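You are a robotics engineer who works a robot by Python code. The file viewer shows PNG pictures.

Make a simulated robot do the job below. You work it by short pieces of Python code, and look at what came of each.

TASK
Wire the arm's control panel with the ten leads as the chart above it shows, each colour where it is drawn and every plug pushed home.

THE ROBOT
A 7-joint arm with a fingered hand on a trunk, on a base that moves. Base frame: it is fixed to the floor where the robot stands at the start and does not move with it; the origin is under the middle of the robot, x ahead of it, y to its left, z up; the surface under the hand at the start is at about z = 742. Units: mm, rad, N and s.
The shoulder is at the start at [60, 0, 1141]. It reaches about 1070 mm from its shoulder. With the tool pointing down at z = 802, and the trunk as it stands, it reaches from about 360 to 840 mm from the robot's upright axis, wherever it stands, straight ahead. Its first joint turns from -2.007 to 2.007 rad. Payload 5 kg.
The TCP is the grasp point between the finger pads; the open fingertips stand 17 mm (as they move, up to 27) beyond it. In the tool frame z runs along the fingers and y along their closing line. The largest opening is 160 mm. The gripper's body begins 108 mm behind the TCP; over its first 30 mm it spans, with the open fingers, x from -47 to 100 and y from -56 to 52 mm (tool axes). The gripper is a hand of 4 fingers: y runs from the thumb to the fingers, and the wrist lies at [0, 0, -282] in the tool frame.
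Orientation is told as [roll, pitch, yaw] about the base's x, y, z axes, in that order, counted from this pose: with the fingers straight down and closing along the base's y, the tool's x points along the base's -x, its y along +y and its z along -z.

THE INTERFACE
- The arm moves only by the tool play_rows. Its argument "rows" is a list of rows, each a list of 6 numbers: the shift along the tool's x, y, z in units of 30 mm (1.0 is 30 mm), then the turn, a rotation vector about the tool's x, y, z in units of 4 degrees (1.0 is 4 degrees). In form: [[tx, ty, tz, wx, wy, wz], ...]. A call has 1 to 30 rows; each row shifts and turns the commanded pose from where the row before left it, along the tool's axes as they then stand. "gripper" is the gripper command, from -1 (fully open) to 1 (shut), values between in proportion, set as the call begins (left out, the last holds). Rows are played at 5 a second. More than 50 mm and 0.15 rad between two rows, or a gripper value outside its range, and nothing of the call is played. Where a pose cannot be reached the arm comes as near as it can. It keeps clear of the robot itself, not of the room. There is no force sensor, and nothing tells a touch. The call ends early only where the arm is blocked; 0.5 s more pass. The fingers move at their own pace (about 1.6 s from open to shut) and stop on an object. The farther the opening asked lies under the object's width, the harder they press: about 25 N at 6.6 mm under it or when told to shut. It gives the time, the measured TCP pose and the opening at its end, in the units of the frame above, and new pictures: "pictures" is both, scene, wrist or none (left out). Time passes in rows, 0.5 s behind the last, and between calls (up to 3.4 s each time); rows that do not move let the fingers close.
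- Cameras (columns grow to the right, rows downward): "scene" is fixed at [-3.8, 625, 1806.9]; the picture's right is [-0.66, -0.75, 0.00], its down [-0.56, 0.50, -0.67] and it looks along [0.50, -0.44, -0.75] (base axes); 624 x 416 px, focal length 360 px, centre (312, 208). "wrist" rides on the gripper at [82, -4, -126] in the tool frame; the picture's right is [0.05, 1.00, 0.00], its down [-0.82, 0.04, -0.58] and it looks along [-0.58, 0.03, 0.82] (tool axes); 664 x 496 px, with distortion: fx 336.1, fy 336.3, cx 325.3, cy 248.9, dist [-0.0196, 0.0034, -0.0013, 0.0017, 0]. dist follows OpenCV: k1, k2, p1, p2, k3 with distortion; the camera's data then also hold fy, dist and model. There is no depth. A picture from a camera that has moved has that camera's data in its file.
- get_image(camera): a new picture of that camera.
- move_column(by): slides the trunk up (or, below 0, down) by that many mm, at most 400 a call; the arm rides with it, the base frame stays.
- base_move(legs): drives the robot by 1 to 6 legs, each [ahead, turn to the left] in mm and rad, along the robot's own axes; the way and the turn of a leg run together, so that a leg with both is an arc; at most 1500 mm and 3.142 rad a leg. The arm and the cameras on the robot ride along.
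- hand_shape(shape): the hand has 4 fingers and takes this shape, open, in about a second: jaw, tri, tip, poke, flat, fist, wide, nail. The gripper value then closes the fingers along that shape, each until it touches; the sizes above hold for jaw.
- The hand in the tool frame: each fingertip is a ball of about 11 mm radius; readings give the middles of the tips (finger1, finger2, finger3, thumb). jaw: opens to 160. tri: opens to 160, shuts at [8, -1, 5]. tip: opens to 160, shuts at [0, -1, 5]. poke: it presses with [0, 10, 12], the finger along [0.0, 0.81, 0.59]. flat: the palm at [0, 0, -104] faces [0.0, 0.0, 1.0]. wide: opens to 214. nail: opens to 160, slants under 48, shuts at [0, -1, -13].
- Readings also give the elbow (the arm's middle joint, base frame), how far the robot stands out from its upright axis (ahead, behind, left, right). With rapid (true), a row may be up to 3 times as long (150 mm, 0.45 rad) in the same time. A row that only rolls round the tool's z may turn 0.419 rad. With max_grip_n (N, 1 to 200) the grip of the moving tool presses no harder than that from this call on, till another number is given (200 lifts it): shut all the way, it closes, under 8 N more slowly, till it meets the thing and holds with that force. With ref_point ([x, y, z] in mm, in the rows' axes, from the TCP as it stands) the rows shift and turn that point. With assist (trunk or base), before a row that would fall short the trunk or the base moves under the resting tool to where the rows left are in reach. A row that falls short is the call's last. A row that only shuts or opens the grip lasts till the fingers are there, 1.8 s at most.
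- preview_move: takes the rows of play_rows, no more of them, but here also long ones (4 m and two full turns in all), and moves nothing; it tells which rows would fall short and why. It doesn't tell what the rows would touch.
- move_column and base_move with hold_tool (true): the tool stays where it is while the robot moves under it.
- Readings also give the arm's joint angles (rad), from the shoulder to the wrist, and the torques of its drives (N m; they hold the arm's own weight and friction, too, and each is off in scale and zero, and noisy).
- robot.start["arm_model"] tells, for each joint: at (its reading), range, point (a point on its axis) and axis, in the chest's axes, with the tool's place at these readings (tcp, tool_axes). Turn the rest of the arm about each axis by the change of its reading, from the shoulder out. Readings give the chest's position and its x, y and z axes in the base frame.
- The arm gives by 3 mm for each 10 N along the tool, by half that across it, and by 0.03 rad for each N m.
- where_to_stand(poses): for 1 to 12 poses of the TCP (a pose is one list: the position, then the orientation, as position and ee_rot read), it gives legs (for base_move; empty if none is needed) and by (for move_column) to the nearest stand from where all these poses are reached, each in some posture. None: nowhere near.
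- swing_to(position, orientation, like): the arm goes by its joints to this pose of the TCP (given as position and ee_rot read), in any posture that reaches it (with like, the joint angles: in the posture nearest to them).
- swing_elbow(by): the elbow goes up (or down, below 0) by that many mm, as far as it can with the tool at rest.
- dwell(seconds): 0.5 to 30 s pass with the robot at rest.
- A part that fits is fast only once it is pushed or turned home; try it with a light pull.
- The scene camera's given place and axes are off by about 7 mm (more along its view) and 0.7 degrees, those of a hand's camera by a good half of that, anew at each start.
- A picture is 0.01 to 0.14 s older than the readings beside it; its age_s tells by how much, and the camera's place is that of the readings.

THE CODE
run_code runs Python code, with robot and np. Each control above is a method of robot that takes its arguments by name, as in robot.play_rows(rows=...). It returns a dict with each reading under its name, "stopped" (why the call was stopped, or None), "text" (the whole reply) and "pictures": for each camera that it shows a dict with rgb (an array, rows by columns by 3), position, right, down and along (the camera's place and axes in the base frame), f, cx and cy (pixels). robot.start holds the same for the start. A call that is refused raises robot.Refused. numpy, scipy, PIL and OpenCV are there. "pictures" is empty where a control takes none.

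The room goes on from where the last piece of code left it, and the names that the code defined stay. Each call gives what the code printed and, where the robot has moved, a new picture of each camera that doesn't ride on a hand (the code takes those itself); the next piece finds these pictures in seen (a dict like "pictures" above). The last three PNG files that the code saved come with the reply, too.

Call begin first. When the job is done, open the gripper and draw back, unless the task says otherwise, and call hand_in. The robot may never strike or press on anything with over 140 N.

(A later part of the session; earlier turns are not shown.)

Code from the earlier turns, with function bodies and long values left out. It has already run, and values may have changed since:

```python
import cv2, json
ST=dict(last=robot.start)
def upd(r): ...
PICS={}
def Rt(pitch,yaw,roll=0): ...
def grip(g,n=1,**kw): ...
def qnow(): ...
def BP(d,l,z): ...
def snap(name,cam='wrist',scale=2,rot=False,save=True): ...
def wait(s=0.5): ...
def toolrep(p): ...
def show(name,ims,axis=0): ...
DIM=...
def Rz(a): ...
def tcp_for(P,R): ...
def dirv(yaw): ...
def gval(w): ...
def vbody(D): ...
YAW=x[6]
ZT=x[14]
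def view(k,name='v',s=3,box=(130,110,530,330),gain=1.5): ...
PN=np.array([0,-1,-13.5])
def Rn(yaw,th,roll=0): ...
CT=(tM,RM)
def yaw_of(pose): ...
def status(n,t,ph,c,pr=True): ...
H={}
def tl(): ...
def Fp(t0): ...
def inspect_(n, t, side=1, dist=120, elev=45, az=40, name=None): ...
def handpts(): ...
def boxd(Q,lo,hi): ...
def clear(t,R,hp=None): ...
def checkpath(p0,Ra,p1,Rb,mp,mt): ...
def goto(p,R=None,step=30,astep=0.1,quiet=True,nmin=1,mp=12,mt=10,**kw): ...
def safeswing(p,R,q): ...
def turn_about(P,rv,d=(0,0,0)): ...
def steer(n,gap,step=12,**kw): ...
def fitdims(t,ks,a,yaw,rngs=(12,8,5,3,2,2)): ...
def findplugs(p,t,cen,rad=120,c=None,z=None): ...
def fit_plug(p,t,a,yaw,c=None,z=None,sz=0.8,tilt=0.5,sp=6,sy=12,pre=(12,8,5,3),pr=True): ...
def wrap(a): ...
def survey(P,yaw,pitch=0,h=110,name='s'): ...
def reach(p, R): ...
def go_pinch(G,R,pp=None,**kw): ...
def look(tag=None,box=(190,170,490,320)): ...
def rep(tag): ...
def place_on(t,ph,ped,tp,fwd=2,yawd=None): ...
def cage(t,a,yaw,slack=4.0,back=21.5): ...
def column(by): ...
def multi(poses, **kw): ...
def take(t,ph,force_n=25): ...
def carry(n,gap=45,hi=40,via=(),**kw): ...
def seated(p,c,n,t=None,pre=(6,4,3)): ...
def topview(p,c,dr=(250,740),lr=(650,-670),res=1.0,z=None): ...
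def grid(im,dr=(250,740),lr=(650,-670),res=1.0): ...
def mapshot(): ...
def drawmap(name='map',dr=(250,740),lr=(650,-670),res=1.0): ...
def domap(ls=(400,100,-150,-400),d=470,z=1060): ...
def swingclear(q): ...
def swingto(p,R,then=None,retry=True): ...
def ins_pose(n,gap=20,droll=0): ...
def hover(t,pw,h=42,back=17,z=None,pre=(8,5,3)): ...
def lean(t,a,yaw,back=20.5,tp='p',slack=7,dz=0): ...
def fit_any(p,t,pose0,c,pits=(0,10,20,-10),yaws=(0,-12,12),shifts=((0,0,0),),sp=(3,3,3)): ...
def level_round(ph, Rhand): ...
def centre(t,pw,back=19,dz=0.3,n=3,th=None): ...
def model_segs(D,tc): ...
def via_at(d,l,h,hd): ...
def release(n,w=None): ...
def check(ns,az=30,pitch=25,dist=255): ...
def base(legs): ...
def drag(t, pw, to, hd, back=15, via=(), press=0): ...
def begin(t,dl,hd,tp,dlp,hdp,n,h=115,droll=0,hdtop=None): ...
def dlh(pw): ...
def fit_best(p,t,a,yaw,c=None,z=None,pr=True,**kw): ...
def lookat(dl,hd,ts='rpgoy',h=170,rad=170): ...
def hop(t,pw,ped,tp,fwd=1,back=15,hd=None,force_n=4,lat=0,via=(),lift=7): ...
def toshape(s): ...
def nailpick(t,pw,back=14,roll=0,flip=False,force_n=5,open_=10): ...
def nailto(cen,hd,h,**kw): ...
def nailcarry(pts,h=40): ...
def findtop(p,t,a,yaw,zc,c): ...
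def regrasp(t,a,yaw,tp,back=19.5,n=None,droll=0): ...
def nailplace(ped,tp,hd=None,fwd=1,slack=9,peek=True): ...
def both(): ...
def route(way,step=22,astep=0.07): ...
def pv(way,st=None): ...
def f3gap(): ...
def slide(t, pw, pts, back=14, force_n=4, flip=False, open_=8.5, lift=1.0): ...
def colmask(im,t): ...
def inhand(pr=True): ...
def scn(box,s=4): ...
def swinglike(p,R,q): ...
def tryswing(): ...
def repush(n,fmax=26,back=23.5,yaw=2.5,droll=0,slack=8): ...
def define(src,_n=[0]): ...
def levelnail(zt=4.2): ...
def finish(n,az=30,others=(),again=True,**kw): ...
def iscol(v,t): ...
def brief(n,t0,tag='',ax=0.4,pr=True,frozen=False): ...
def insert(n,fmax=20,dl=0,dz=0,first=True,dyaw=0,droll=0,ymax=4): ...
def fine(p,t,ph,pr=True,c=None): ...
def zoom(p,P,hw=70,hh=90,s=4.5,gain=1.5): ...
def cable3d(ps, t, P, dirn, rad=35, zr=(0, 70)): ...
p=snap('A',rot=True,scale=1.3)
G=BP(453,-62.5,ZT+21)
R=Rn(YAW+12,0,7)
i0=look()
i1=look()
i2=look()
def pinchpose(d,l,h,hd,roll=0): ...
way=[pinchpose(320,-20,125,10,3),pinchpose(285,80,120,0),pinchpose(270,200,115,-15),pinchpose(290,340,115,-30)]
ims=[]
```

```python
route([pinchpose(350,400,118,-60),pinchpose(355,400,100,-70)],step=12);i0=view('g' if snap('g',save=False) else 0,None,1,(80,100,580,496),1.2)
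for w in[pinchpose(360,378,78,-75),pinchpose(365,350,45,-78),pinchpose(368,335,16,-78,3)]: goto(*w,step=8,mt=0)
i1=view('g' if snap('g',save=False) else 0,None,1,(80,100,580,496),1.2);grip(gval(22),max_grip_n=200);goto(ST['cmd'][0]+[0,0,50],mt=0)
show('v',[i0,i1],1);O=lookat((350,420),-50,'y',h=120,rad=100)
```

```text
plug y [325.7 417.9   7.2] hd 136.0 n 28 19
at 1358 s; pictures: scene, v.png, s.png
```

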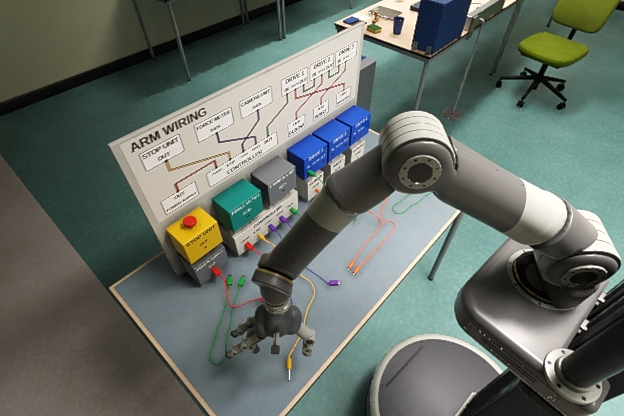

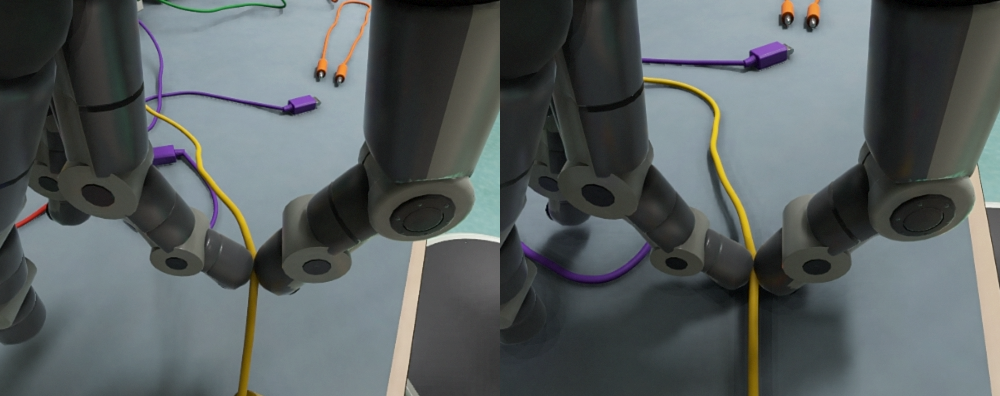

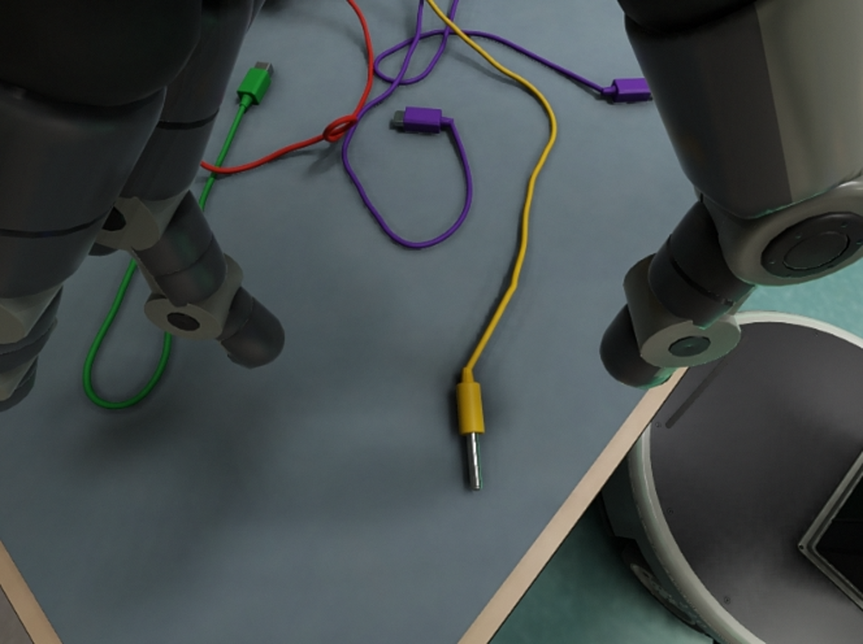

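```python
Y2=O['y'][0];goto(ST['cmd'][0]+[0,0,20]);grip(gval(28))
repush('ps');repush('c_pow');check(['c_pow','c_stop'],az=-30)
```

```text
ps op 17.8 push (N,mm) [(5, 0.2), (9, 0.4), (12, 0.7), (16, 1.2), (21, 1.4), (25, 1.8), (28, 2.1)] f3 60
c_pow op 14.0 push (N,mm) [(3, 0.1), (8, 0.4), (11, 0.6), (16, 1.1), (20, 1.4), (22, 1.7), (27, 2.1)] f3 3
c_pow seated d [-0.3  0.1 -0.2  0.2 -1.8  1.6] sd 0.3 44 35
c_stop seated d [-0.6 -0.1  0.1  0.   0.  -0.7] sd 0.4 18 14
at 1396 s; pictures: scene, rp.png, v.png
```

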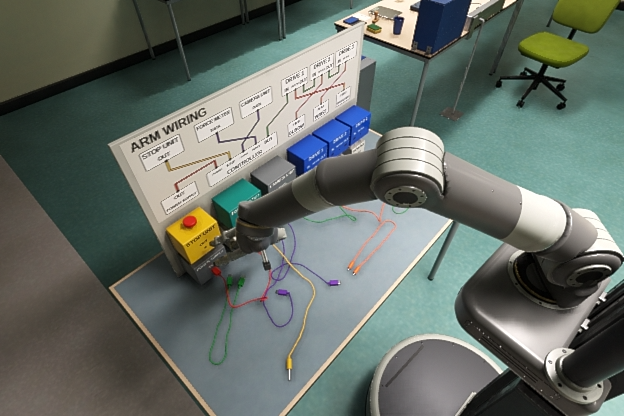

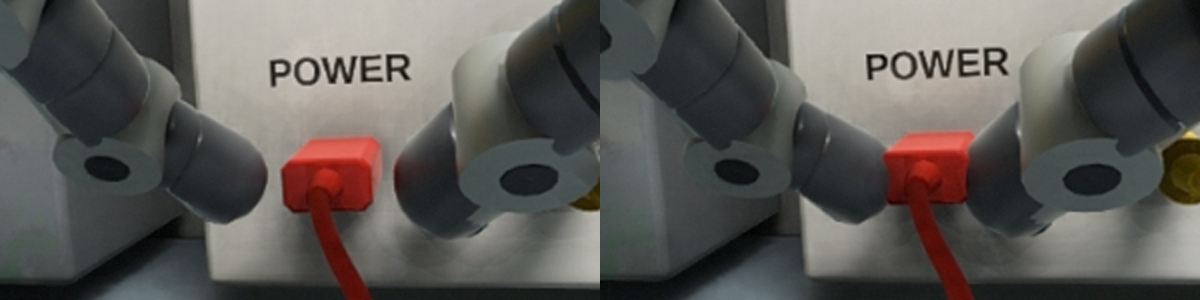

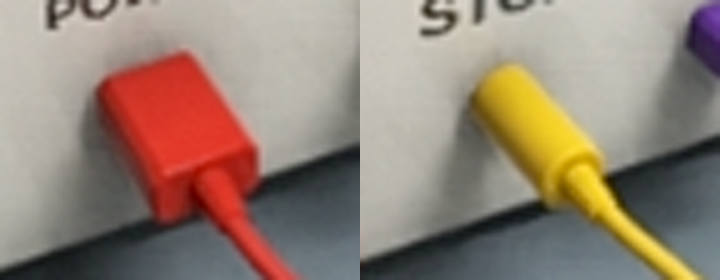

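```python
O=lookat((505,262),-10,'p',h=110,rad=60);P1p=O['p'][0]
reach(BP(350,400,ZT+100),Rt(0,YAW-44))
nailpick('y',Y2,back=13,flip=True,force_n=8);inhand()
nailcarry([((335,320),115),((365,250),85),((420,225),55),((470,238),42)],h=58);inhand();view('g','v2',1.3,(0,0,664,496),1.2);show('v',ST['ims'],1)
```

```text
plug p [524.2 271.1   4.6] hd 35.8 n 40 29
plug y [324.7 421.1  10. ] hd 135.5 n 59 36
nail h [13.9 11.1 13.4] F 8 opening 7.8
in hand rpy [  0.    2.1 135.5] tips [[-13.3, -15.3, 1.8], [-13.7, 15.7, 3.2]] op 7.8
in hand rpy [ 0.  -0.9 42.3] tips [[-14.1, -15.3, 0.5], [-14.3, 15.7, 1.9]] op 7.8
at 1416 s; pictures: scene, s.png, v2.png, v.png
```

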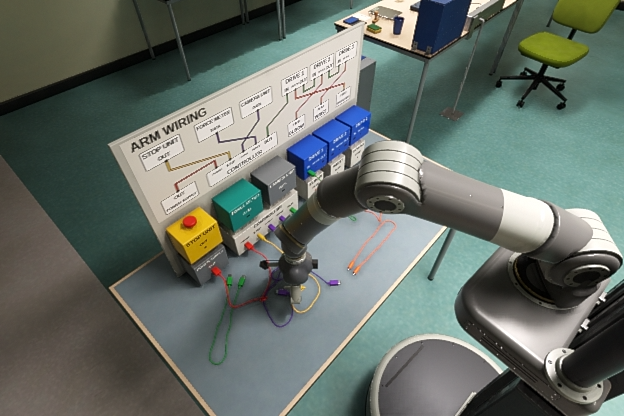

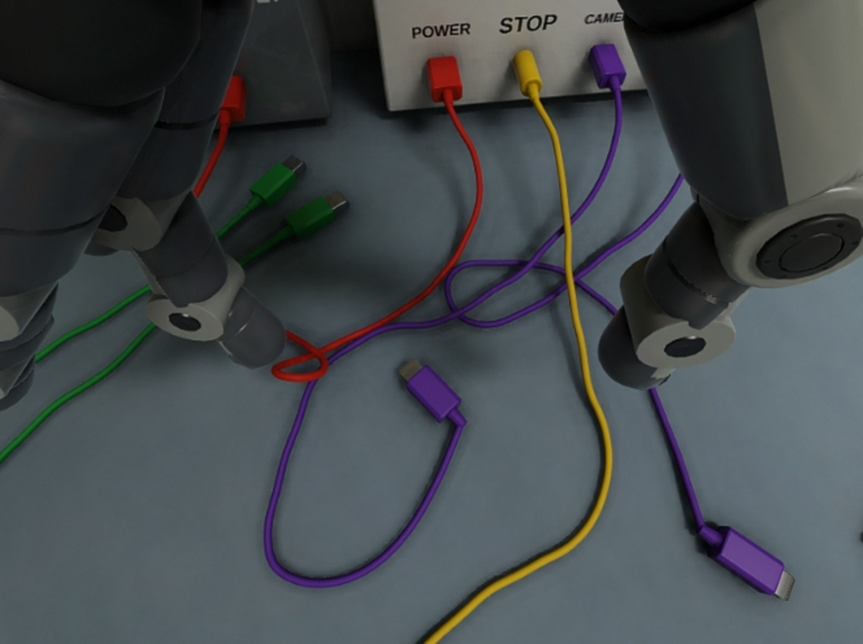

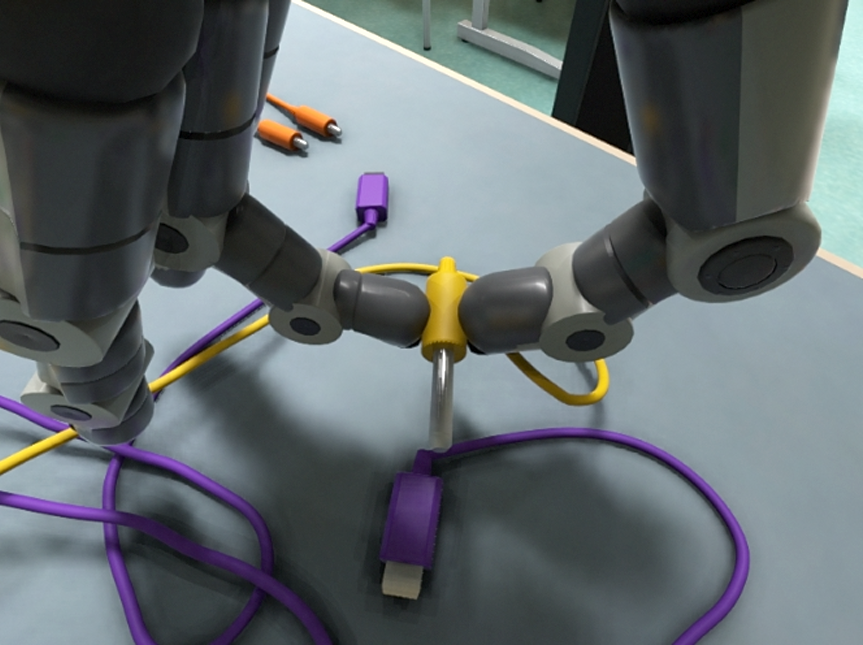

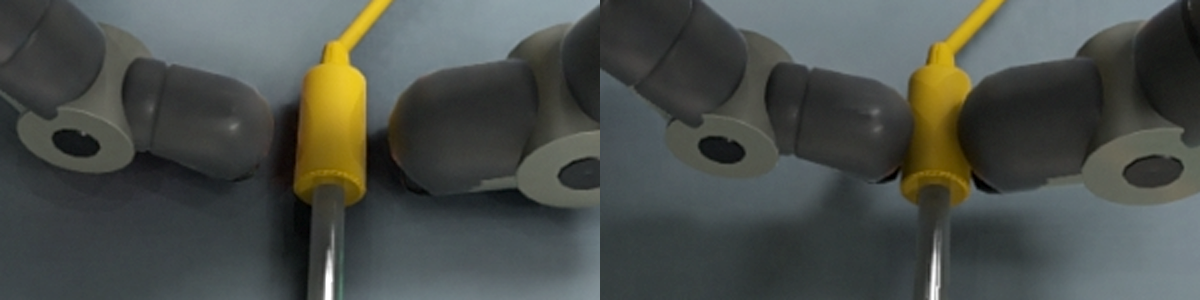

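```python
nailcarry([((400,300),90),((320,350),135),((300,290),170),((340,200),200),((385,140),212)],h=58);inhand();view('g','v2',1.3,(0,0,664,496),1.2);print(qnow())
```

```text
in hand rpy [   0.     4.5 -148.3] tips [[-14.4, -15.3, 0.8], [-14.6, 15.7, 2.2]] op 7.7
[-0.23  0.94  0.2   2.02 -0.77  0.29 -1.27]
at 1426 s; pictures: scene, v2.png
```

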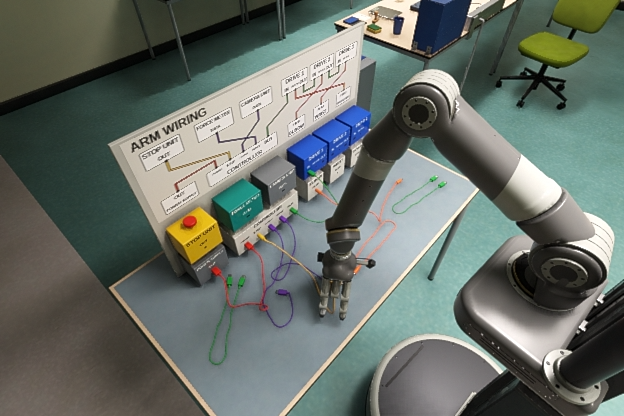

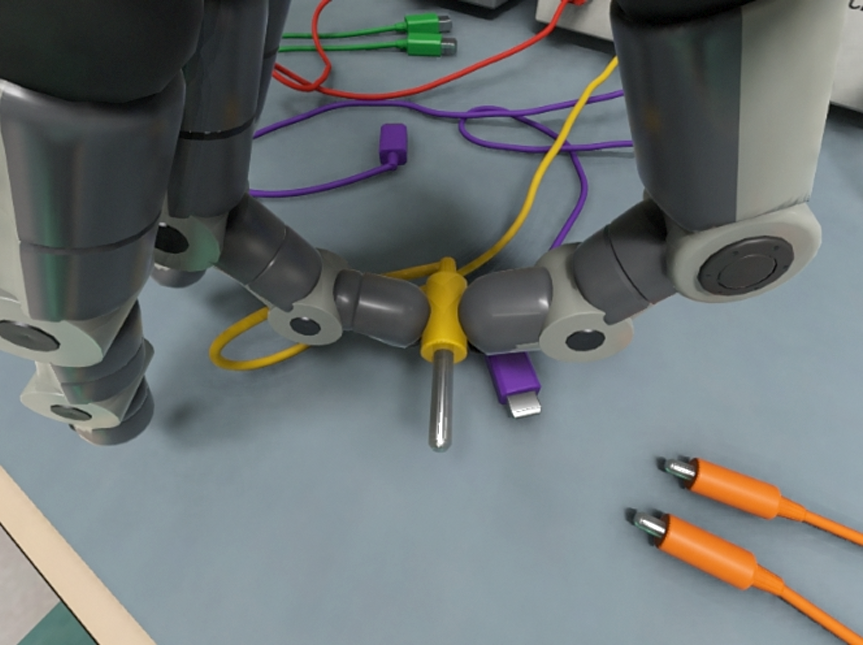

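```python
nailcarry([((390,70),235),((370,20),245)],h=80);i0=view('g' if snap('g',save=False) else 0,None,1,(0,0,664,496),1.2)
nailcarry([((405,115),245)],h=64);inhand();show('v',[i0,view('g',None,1,(0,0,664,496),1.2)],1);print(qnow())
```

```text
in hand rpy [   0.     4.6 -115.2] tips [[-14.4, -15.4, 0.8], [-14.7, 15.6, 2.2]] op 7.7
[-0.05  0.96  0.33  1.99 -1.01  0.39 -1.78]
at 1431 s; pictures: scene, v.png
```

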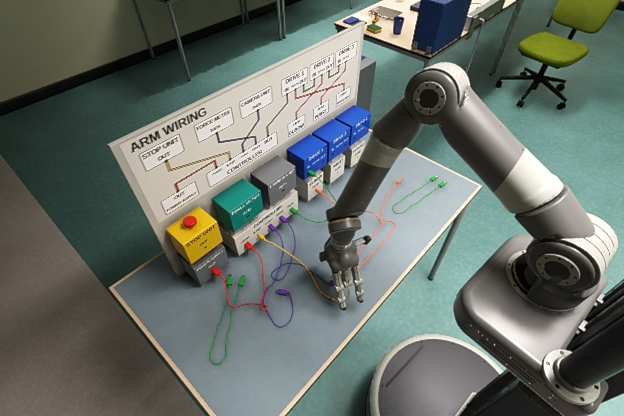

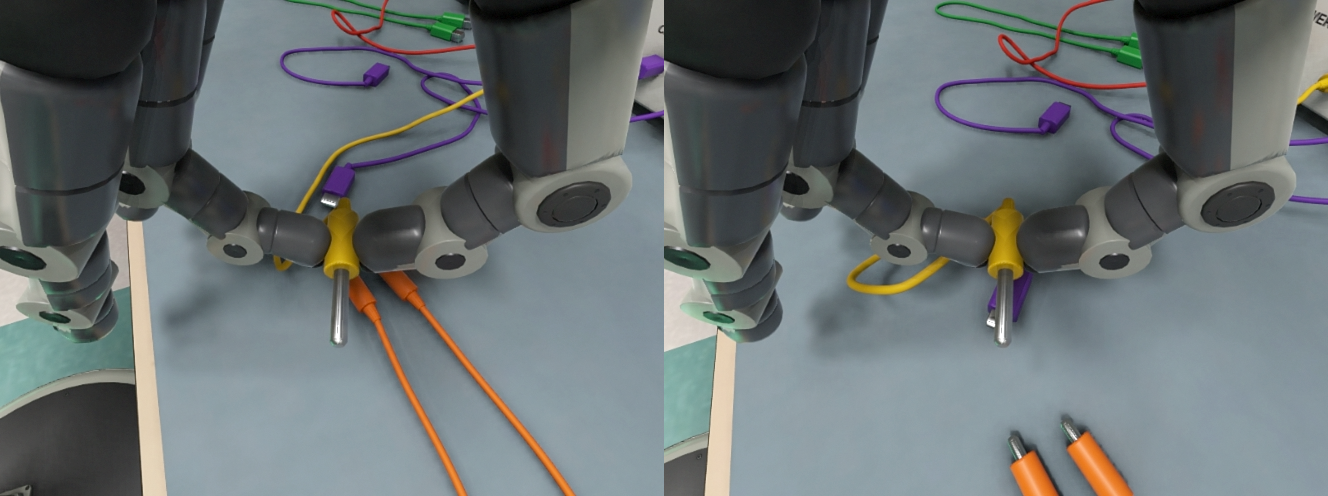

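```python
nailcarry([((400,100),170),((390,90),100),((380,80),35)],h=95);inhand();i0=view('g',None,1,(0,0,664,496),1.2)
nailcarry([((385,100),35)],h=58);inhand();show('v',[i0,view('g',None,1,(0,0,664,496),1.2)],1);print(qnow())
```

```text
in hand rpy [-0.   0.3 36.2] tips [[-13.4, -15.2, 2.5], [-13.2, 15.8, 3.9]] op 7.7
in hand rpy [-0.   0.2 35.4] tips [[-13.5, -15.2, 2.5], [-13.1, 15.8, 3.9]] op 7.7
[-0.45  0.93 -0.15  2.05  0.56  0.24  0.57]
at 1443 s; pictures: scene, v.png
```

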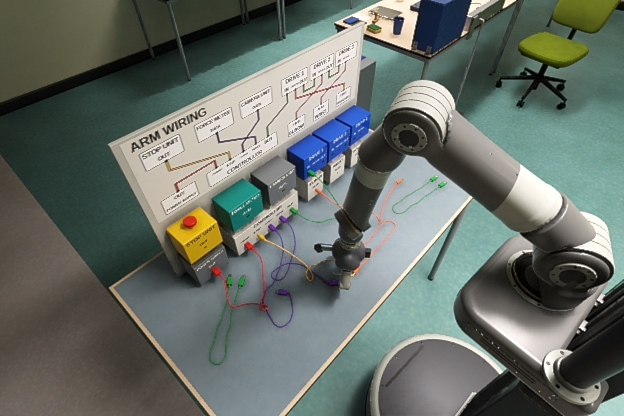

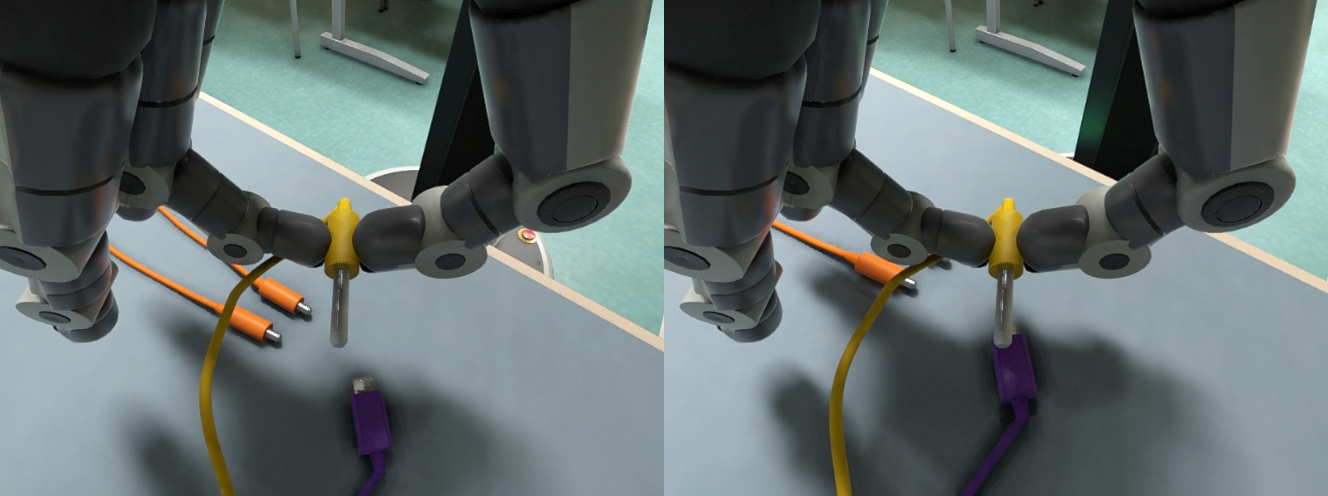

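```python
PED=fit_best(PICS['g'],'p',BP(403.5,116,ZT),YAW-131,sp=4,sy=6)
nailcarry([((403,116),40)],h=40);inhand();show('v',[view('g',None,1,(0,0,664,496),1.3),scn((280,220,404,344),4)],1)
```

```text
plug p [402.5 114.8   8.8] hd -133.5 n 53 45
in hand rpy [-0.   1.  39.2] tips [[-13.1, -15.3, 3.0], [-13.1, 15.7, 4.4]] op 7.7
at 1443 s; pictures: scene, v.png
```

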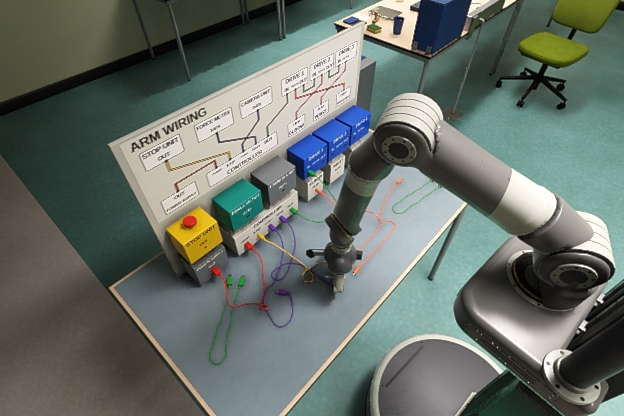

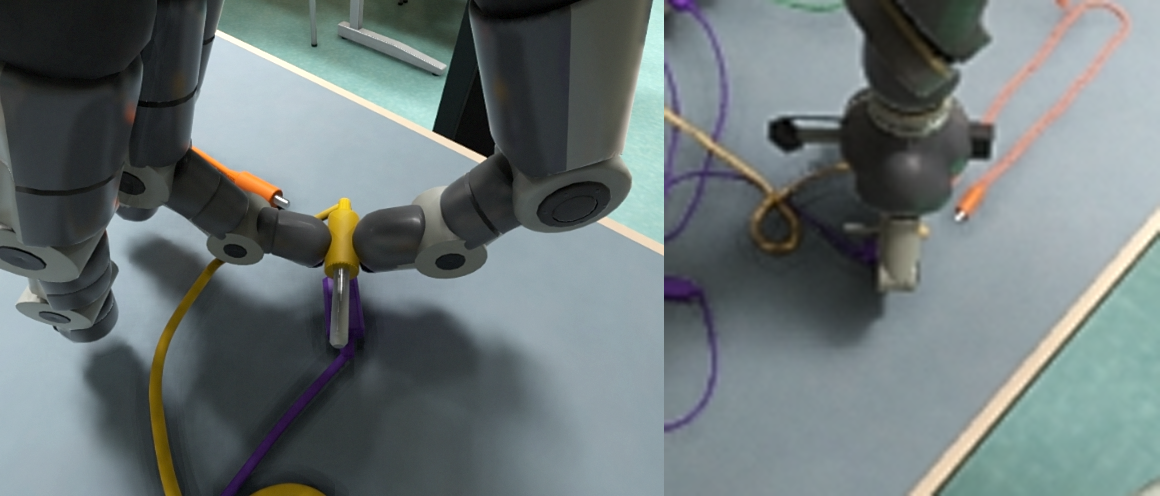

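```python
t='y';D=DIM[t];hd=46;yA=hd+YAW;cen=PED[0]-PED[1][:,0]*13.65+1.0*dirv(yA);zl=12+D['H']/2
p=snap('g',save=False);bz=0.6*(toolrep(p)[0]-p['cmd'][0])[2]
goto(*nailto(cen,hd,zl+5-bz),step=7,mt=-15);i0=look();goto(*nailto(cen,hd,zl-0.3-bz),step=2.5,mt=-15);i1=look()
grip(gval(D['W']+3),max_grip_n=200);i2=look();show('v',[i0,i1,i2],1)
```

```text
at 1446 s; pictures: scene, v.png
```

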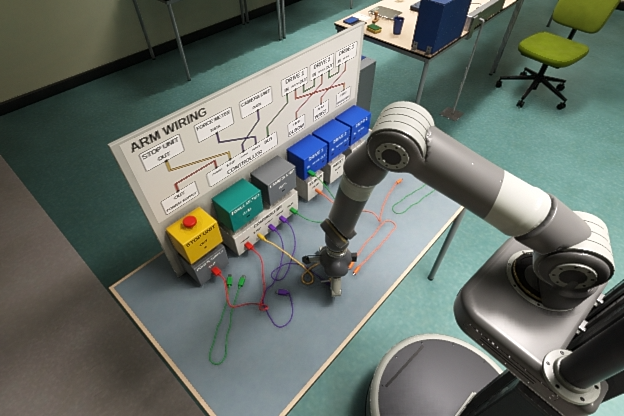

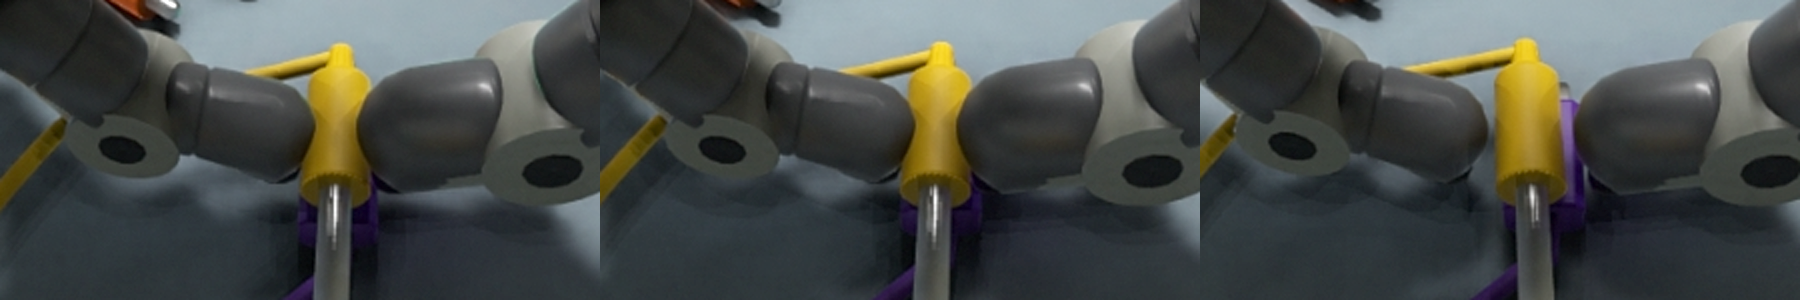

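```python
grip(gval(D['W']+9),max_grip_n=200);i0=look();goto(ST['cmd'][0]+[0,0,34],step=12,mt=-15);i1=look();show('pl',[i0,i1],1)
a=np.r_[(cen+dirv(yA)*D['L']/2-3*dirv(yA+90))[:2],ZT+zl]
toshape('tip');goto(BP(410,120,ZT+75),Rt(0,YAW-45))
pw,ph=regrasp('y',a,yA,'p',back=19.5,n='stop');print(qnow())
```

```text
Traceback (most recent call last):
  File "code188", line 4, in <module>
    pw,ph=regrasp('y',a,yA,'p',back=19.5,n='stop');print(qnow())
          ~~~~~~~^^^^^^^^^^^^^^^^^^^^^^^^^^^^^^^^^
  File "code102", line 16, in regrasp
    go_pinch(np.r_[(a-5*dirv(yaw))[:2],ZT+62],Rt(0,yaw));p=snap('g',save=False);pw=findtop(p,t,a,yaw,zc,camc(p));o0=cv2.resize(ST['ov'],(395,300),interpolation=cv2.INTER_AREA)
                                                                                   ~~~~~~~^^^^^^^^^^^^^^^^^^^^^^
  File "code102", line 11, in findtop
    _,pose,info,ST['ov']=best;print('top',(PL(pose[0])-[0,0,ZT]).round(1),'hd %.1f'%dlh(pose)[1],'pitch %.1f'%np.degrees(np.arcsin(pose[1][2,0])),info['n'],info['nin'])
    ^^^^^^^^^^^^^^^^^^^^
TypeError: cannot unpack non-iterable NoneType object
at 1461 s; pictures: scene, pl.png
```

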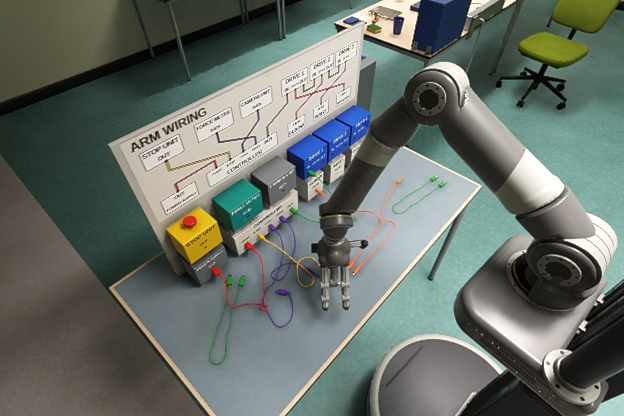

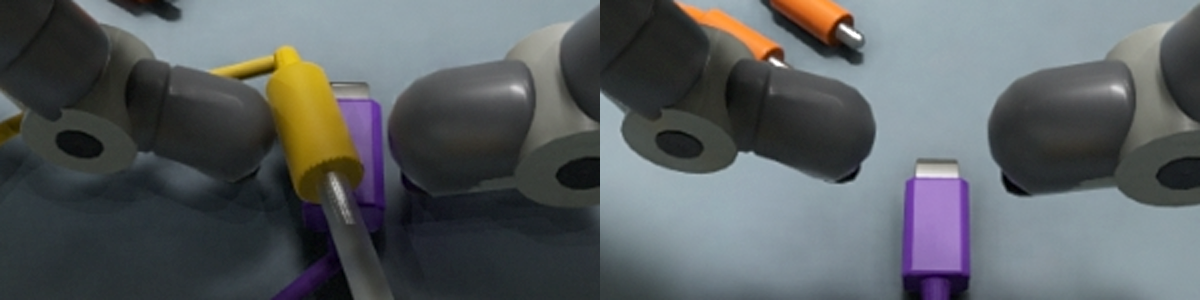

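```python
O=lookat((460,110),10,'yp',h=170,rad=170)
```

```text
plug y [447.2 132.    6.6] hd 139.4 n 22 20
plug p [403.  112.6   6.6] hd -132.4 n 28 20
at 1465 s; pictures: scene, s.png
```

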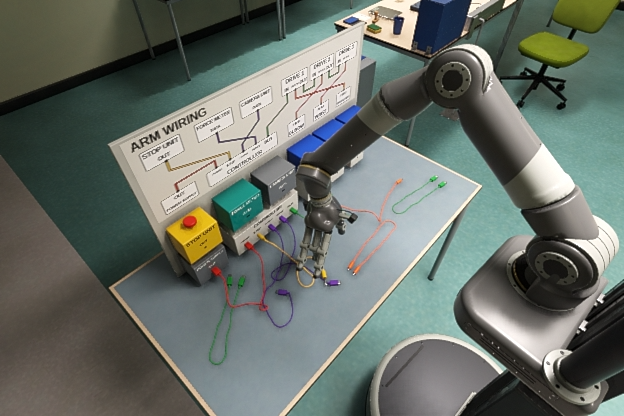

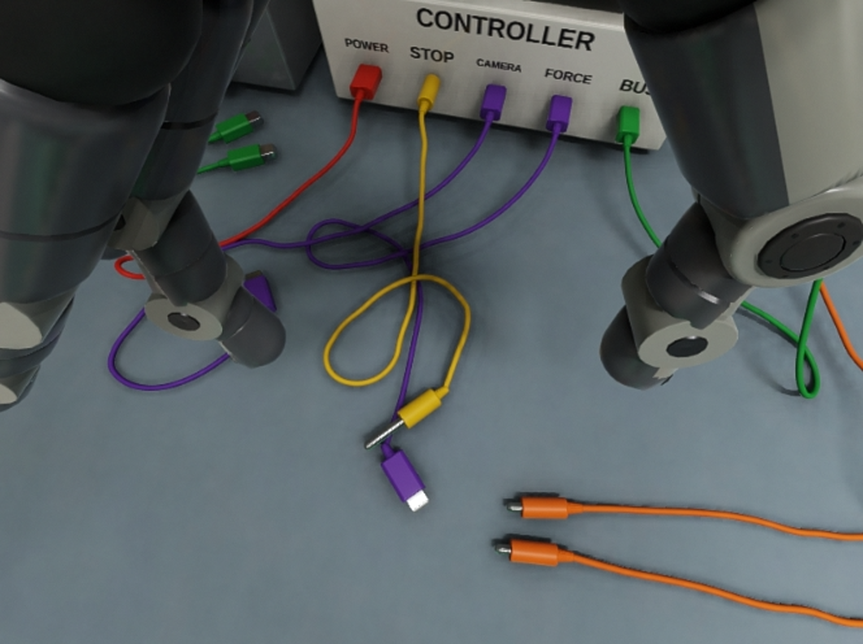

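```python
Y2=O['y'][0];PED=O['p'][0]
for s_ in('tip','nail'):
    toshape(s_)
    for w_ in(25,16):
        grip(gval(w_),max_grip_n=200);print(s_,w_,ST['last']['opening'],ST['last']['fingertips'])
```

```text
tip 25 25.0 [[30.0, 123.4, -14.5], [-0.1, 21.4, 6.3], [-30.4, 120.0, -10.8], [-0.4, -24.6, 3.8]]
tip 16 16.0 [[30.0, 123.4, -14.5], [-0.3, 18.6, 6.4], [-30.5, 125.5, -14.0], [0.5, -20.8, 4.1]]
nail 25 25.2 [[30.9, 123.4, -14.4], [0.4, 20.9, -12.4], [-30.2, 123.9, -14.6], [-0.5, -26.8, -13.6]]
nail 16 13.1 [[30.3, 121.6, -12.4], [-0.1, 16.4, -11.6], [-30.2, 123.9, -14.6], [0.0, -19.8, -14.9]]
at 1474 s; pictures: scene
```

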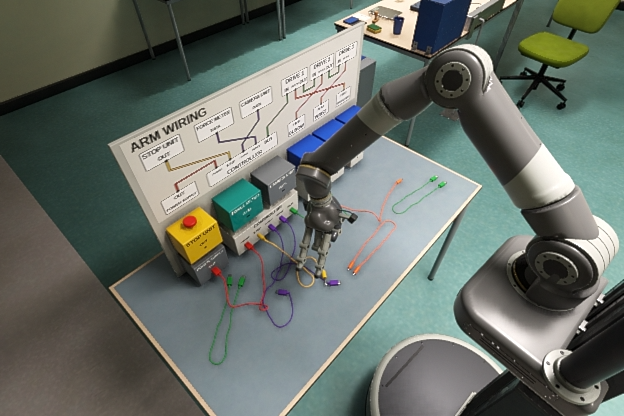

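```python
goto(BP(455,125,ZT+80),Rt(0,YAW-30))
nailpick('y',Y2,back=13,flip=True,force_n=8,roll=-1);p=PICS['g'];ims=ST['ims']
goto(*nailto(BP(440,140,0),185,36),step=10,astep=0.08,mt=0);inhand();PED=fit_best(PICS['g'],'p',PED[0],yaw_of(PED),sp=4,sy=6);show('v',ims+[view('g',None,1,(30,120,630,420),1.3)],1)
```

```text
plug y [444.3 133.1   8.9] hd 140.4 n 58 35
nail h [15.6 14.2 15.3] F 9 opening 11.7
in hand rpy [  -1.     4.7 -175.2] tips [[-10.8, -14.7, 2.0], [-10.1, 15.9, 5.1]] op 11.7
plug p [399.7 113.3   7.9] hd -132.2 n 39 32
at 1485 s; pictures: scene, v.png
```

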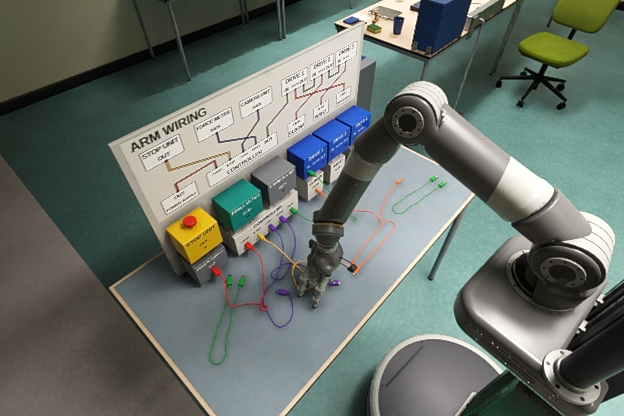

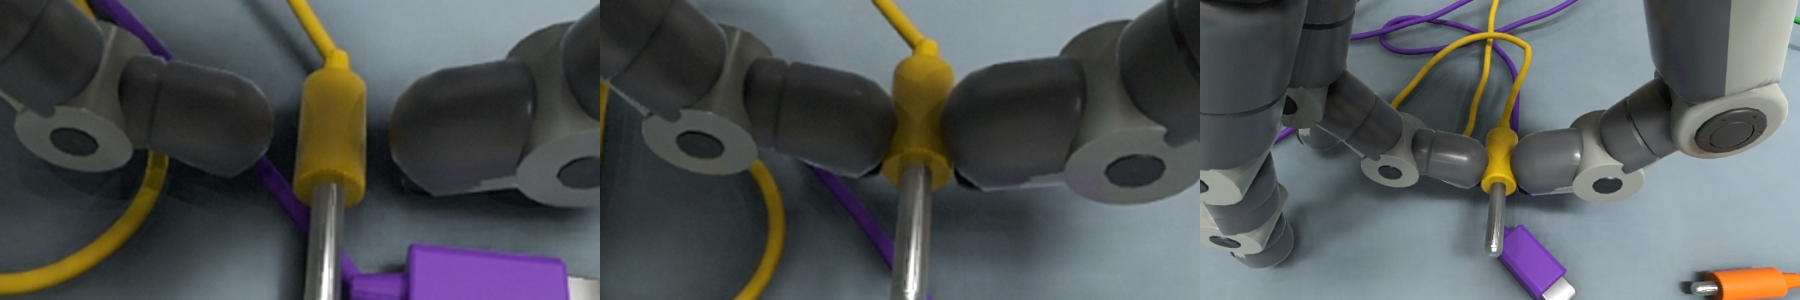

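```python
p=PICS['g'];H['ph']=fit_any(p,'y',H['ph'],CT,pits=(0,10,20),yaws=(0,),shifts=((0,0,0),(0,0,-3)));o=cv2.resize(ST['ov'],(395,300));inhand()
t='y';D=DIM[t];hd=203;yA=hd+YAW;cen=PED[0]-PED[1][:,0]*13.65+0.5*dirv(yA)
Rw=nailto(cen,hd,20)[1]@H['ph'][1];low=-((vbody(D)+[D['L']/2,0,0])@Rw.T)[:,2].min();zl=12+low-0.5;print(low)
bz=0.6*(toolrep(p)[0]-p['cmd'][0])[2]
goto(*nailto(cen-10*dirv(yA),hd,zl+12-bz),step=9,mt=-15);goto(*nailto(cen,hd,zl+4-bz),step=7,mt=-15);goto(*nailto(cen,hd,zl-0.3-bz),step=2.5,mt=-15);i1=look()
grip(gval(D['W']+4),max_grip_n=200);i2=look();show('v',[o,i1,i2],1)
```

```text
any [  10.5    0.5 -752. ] rpy [179.   -4.7   0. ] 47 30 tips [[-10.8, -14.7, 2.0], [-10.0, 15.9, 5.2]]
in hand rpy [  -1.     4.7 -175.2] tips [[-10.8, -14.6, 2.0], [-10.0, 15.9, 5.2]] op 11.7
7.756146465445657
at 1489 s; pictures: scene, v.png
```

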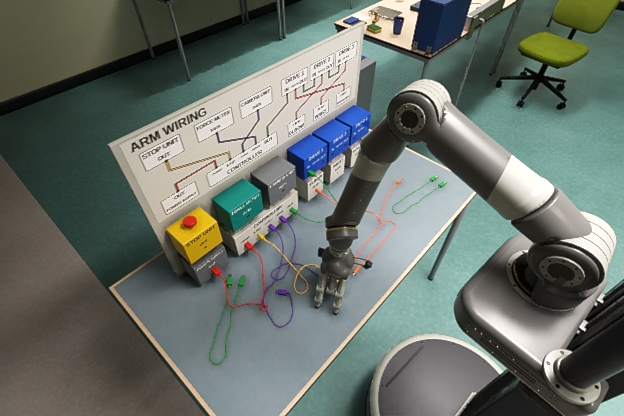

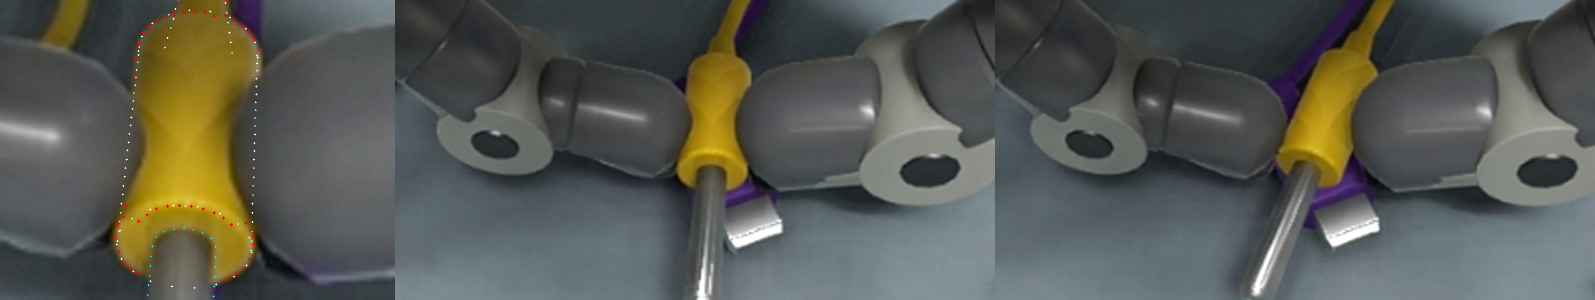

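```python
tc,Rc=ST['cmd'];P=tc+Rc@PN;Q=Rz(-18);goto(P+Q@(tc-P)+3.0*(Q@Rc)[:,1],Q@Rc,step=1.5,astep=0.05,mt=-15);i0=look()
goto(ST['cmd'][0]-2.0*ST['cmd'][1][:,1],step=1,mt=-15);grip(gval(D['W']+8),max_grip_n=200);i1=look();wait(1);i2=look();show('v',[i0,i1,i2],1)
```

```text
at 1494 s; pictures: scene, v.png
```

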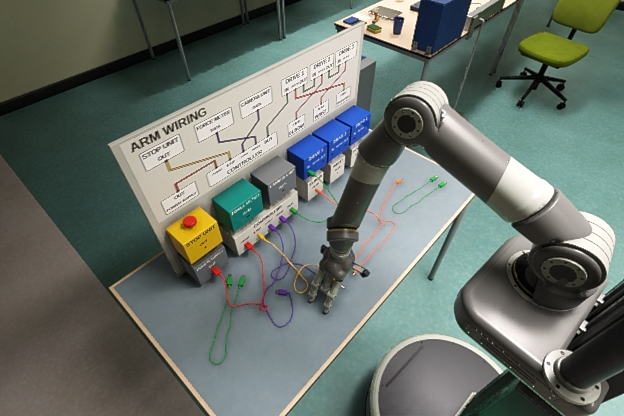

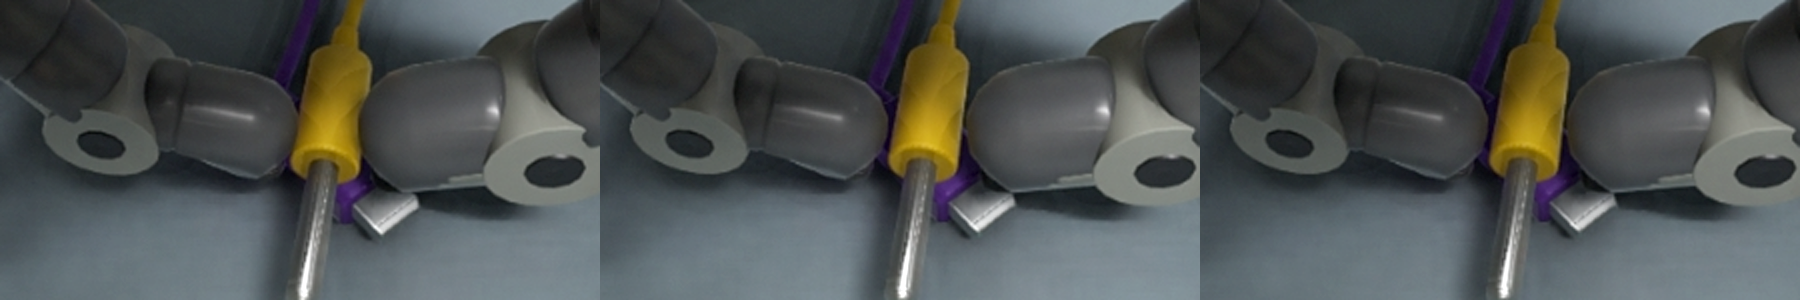

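```python
grip(gval(D['W']+13),max_grip_n=200);goto(ST['cmd'][0]+[0,0,34],step=8,mt=-15);i0=look();show('pl',[i0])
yA=YAW-179;a=np.r_[(cen+dirv(yA)*(D['L']/2-2))[:2],ZT+18.6]
toshape('tip');goto(BP(410,120,ZT+75),Rt(0,YAW-90))
pw,ph=regrasp('y',a,yA,'p',back=20);print(qnow())
```

```text
top [400.3 123.3  22.3] hd -178.6 pitch 0.9 46 38
tips [[-22.0, 24.3, 2.5], [-17.6, -24.2, 0.2]] 62 51
tips [[-21.4, 22.9, 2.1], [-17.0, -25.6, -0.1]] 68 54
[-0.5   1.61 -0.4   0.78 -0.26  2.03  0.88]
at 1513 s; pictures: scene, pl.png, v.png
```

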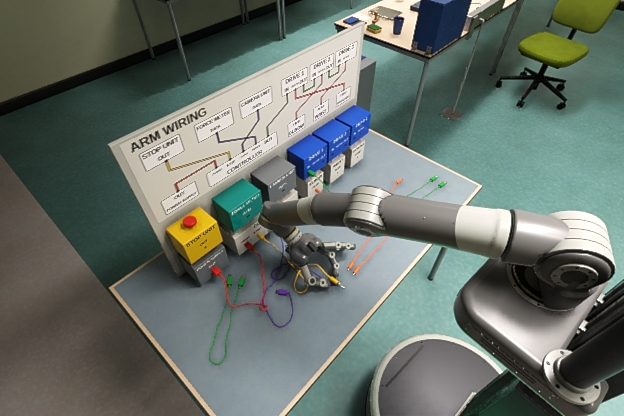

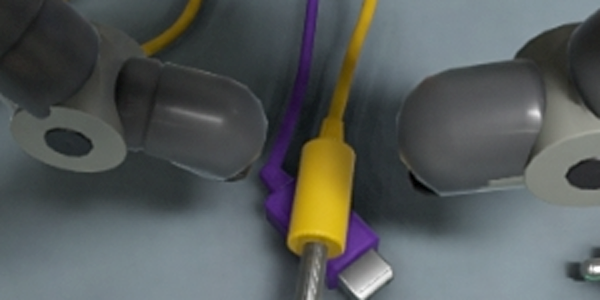

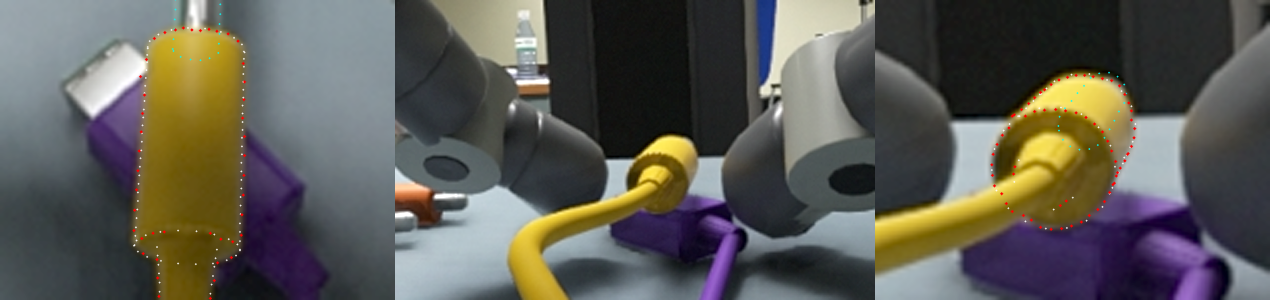

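```python
take('y',ph);p=PICS['g'];H['ph']=fine(p,'y',H['ph']);both()
way=[via_at(400,150,140,-170),via_at(420,230,200,-120),via_at(470,300,220,-60),via_at(540,360,200,-10)];print(pv(way+[ins_pose('stop',60),ins_pose('stop',-30)]).split('\n')[0])
```

```text
opening 11.5
hand d [-3.5 -1.8  0.4  0.   0.7  0.7] sd [0.5 0.1 0.1 0.1 0.2 0.3] n 54 41 mad 0.25 tips [[-16.4, 15.6, 1.0], [-15.4, -15.4, -0.3], [-5.5, 97.3, 31.5]]
fine 29.0 54 43 (0, 2) dyaw -0.0 tip shift [-0.2 -0.   0. ] tips [[-16.2, 15.6, 1.0], [-15.2, -15.4, -0.4]]
every row is in reach
at 1517 s; pictures: scene, v.png
```

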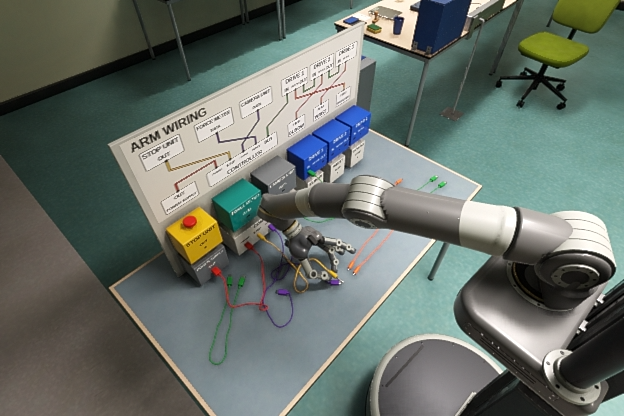

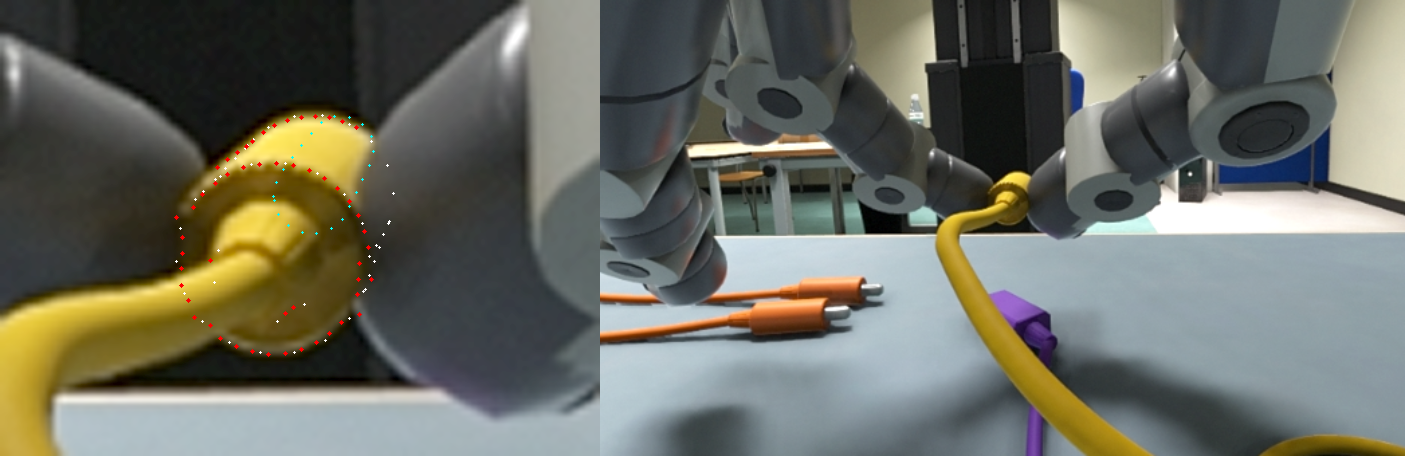

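```python
for w in way: goto(*w,step=20,astep=0.07);print(qnow(),ST['last']['opening'])
if qnow()[1]>1.45: upd(robot.swing_elbow(by=120));print(qnow())
carry('stop',gap=35);H['ph']=fine(PICS['g'],'y',H['ph'],pr=3);status('stop','y',H['ph'],H['c']);both();print(f3gap())
```

```text
[-0.63  1.33 -0.41  1.06 -0.36  2.04  0.79] 11.5
[-0.97  1.22 -0.37  1.09 -0.72  1.92  0.49] 10.8
[-1.26  0.97 -0.35  1.57 -0.96  1.12  0.52] 10.7
[-1.39  0.96 -0.6   1.9  -2.08  0.27  1.48] 11.4
q [-0.97  1.04 -0.35  1.62 -2.56  0.28  1.55]
hand d [  1.1   1.2  -1.1   0.  -13.8   5.9] sd [1.  0.1 0.2 0.1 0.5 0.3] n 36 19 mad 0.44 tips [[-16.3, 14.6, 1.0], [-18.9, -17.3, 0.4], [11.7, 91.1, 25.8]]
nloc 39 tip rel socket (in,left,up) [-36.07   6.67  12.51] roll,pitch,yaw [-0.8 13.7  6.2]
fine 11.3 40 22 (0, -2) dyaw -0.1 tip shift [-1.4 -0.1  0.5] tips [[-14.9, 14.6, 0.5], [-17.4, -17.2, -0.1]]
fine 10.3 40 21 (-2.5, 0) dyaw -0.2 tip shift [-0.9 -0.2  0.3] tips [[-15.4, 14.6, 0.7], [-17.9, -17.2, 0.1]]
fine 9.0 37 19 (-2.5, 2) dyaw -0.4 tip shift [ 4.2 -0.2 -0.9] tips [[-20.6, 14.4, 2.7], [-23.0, -17.5, 2.1]]
tip rel socket (in,left,up) [-37.55   6.38  12.71] roll,pitch,yaw [-0.8 13.7  6.1]
60
at 1531 s; pictures: scene, v.png
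```

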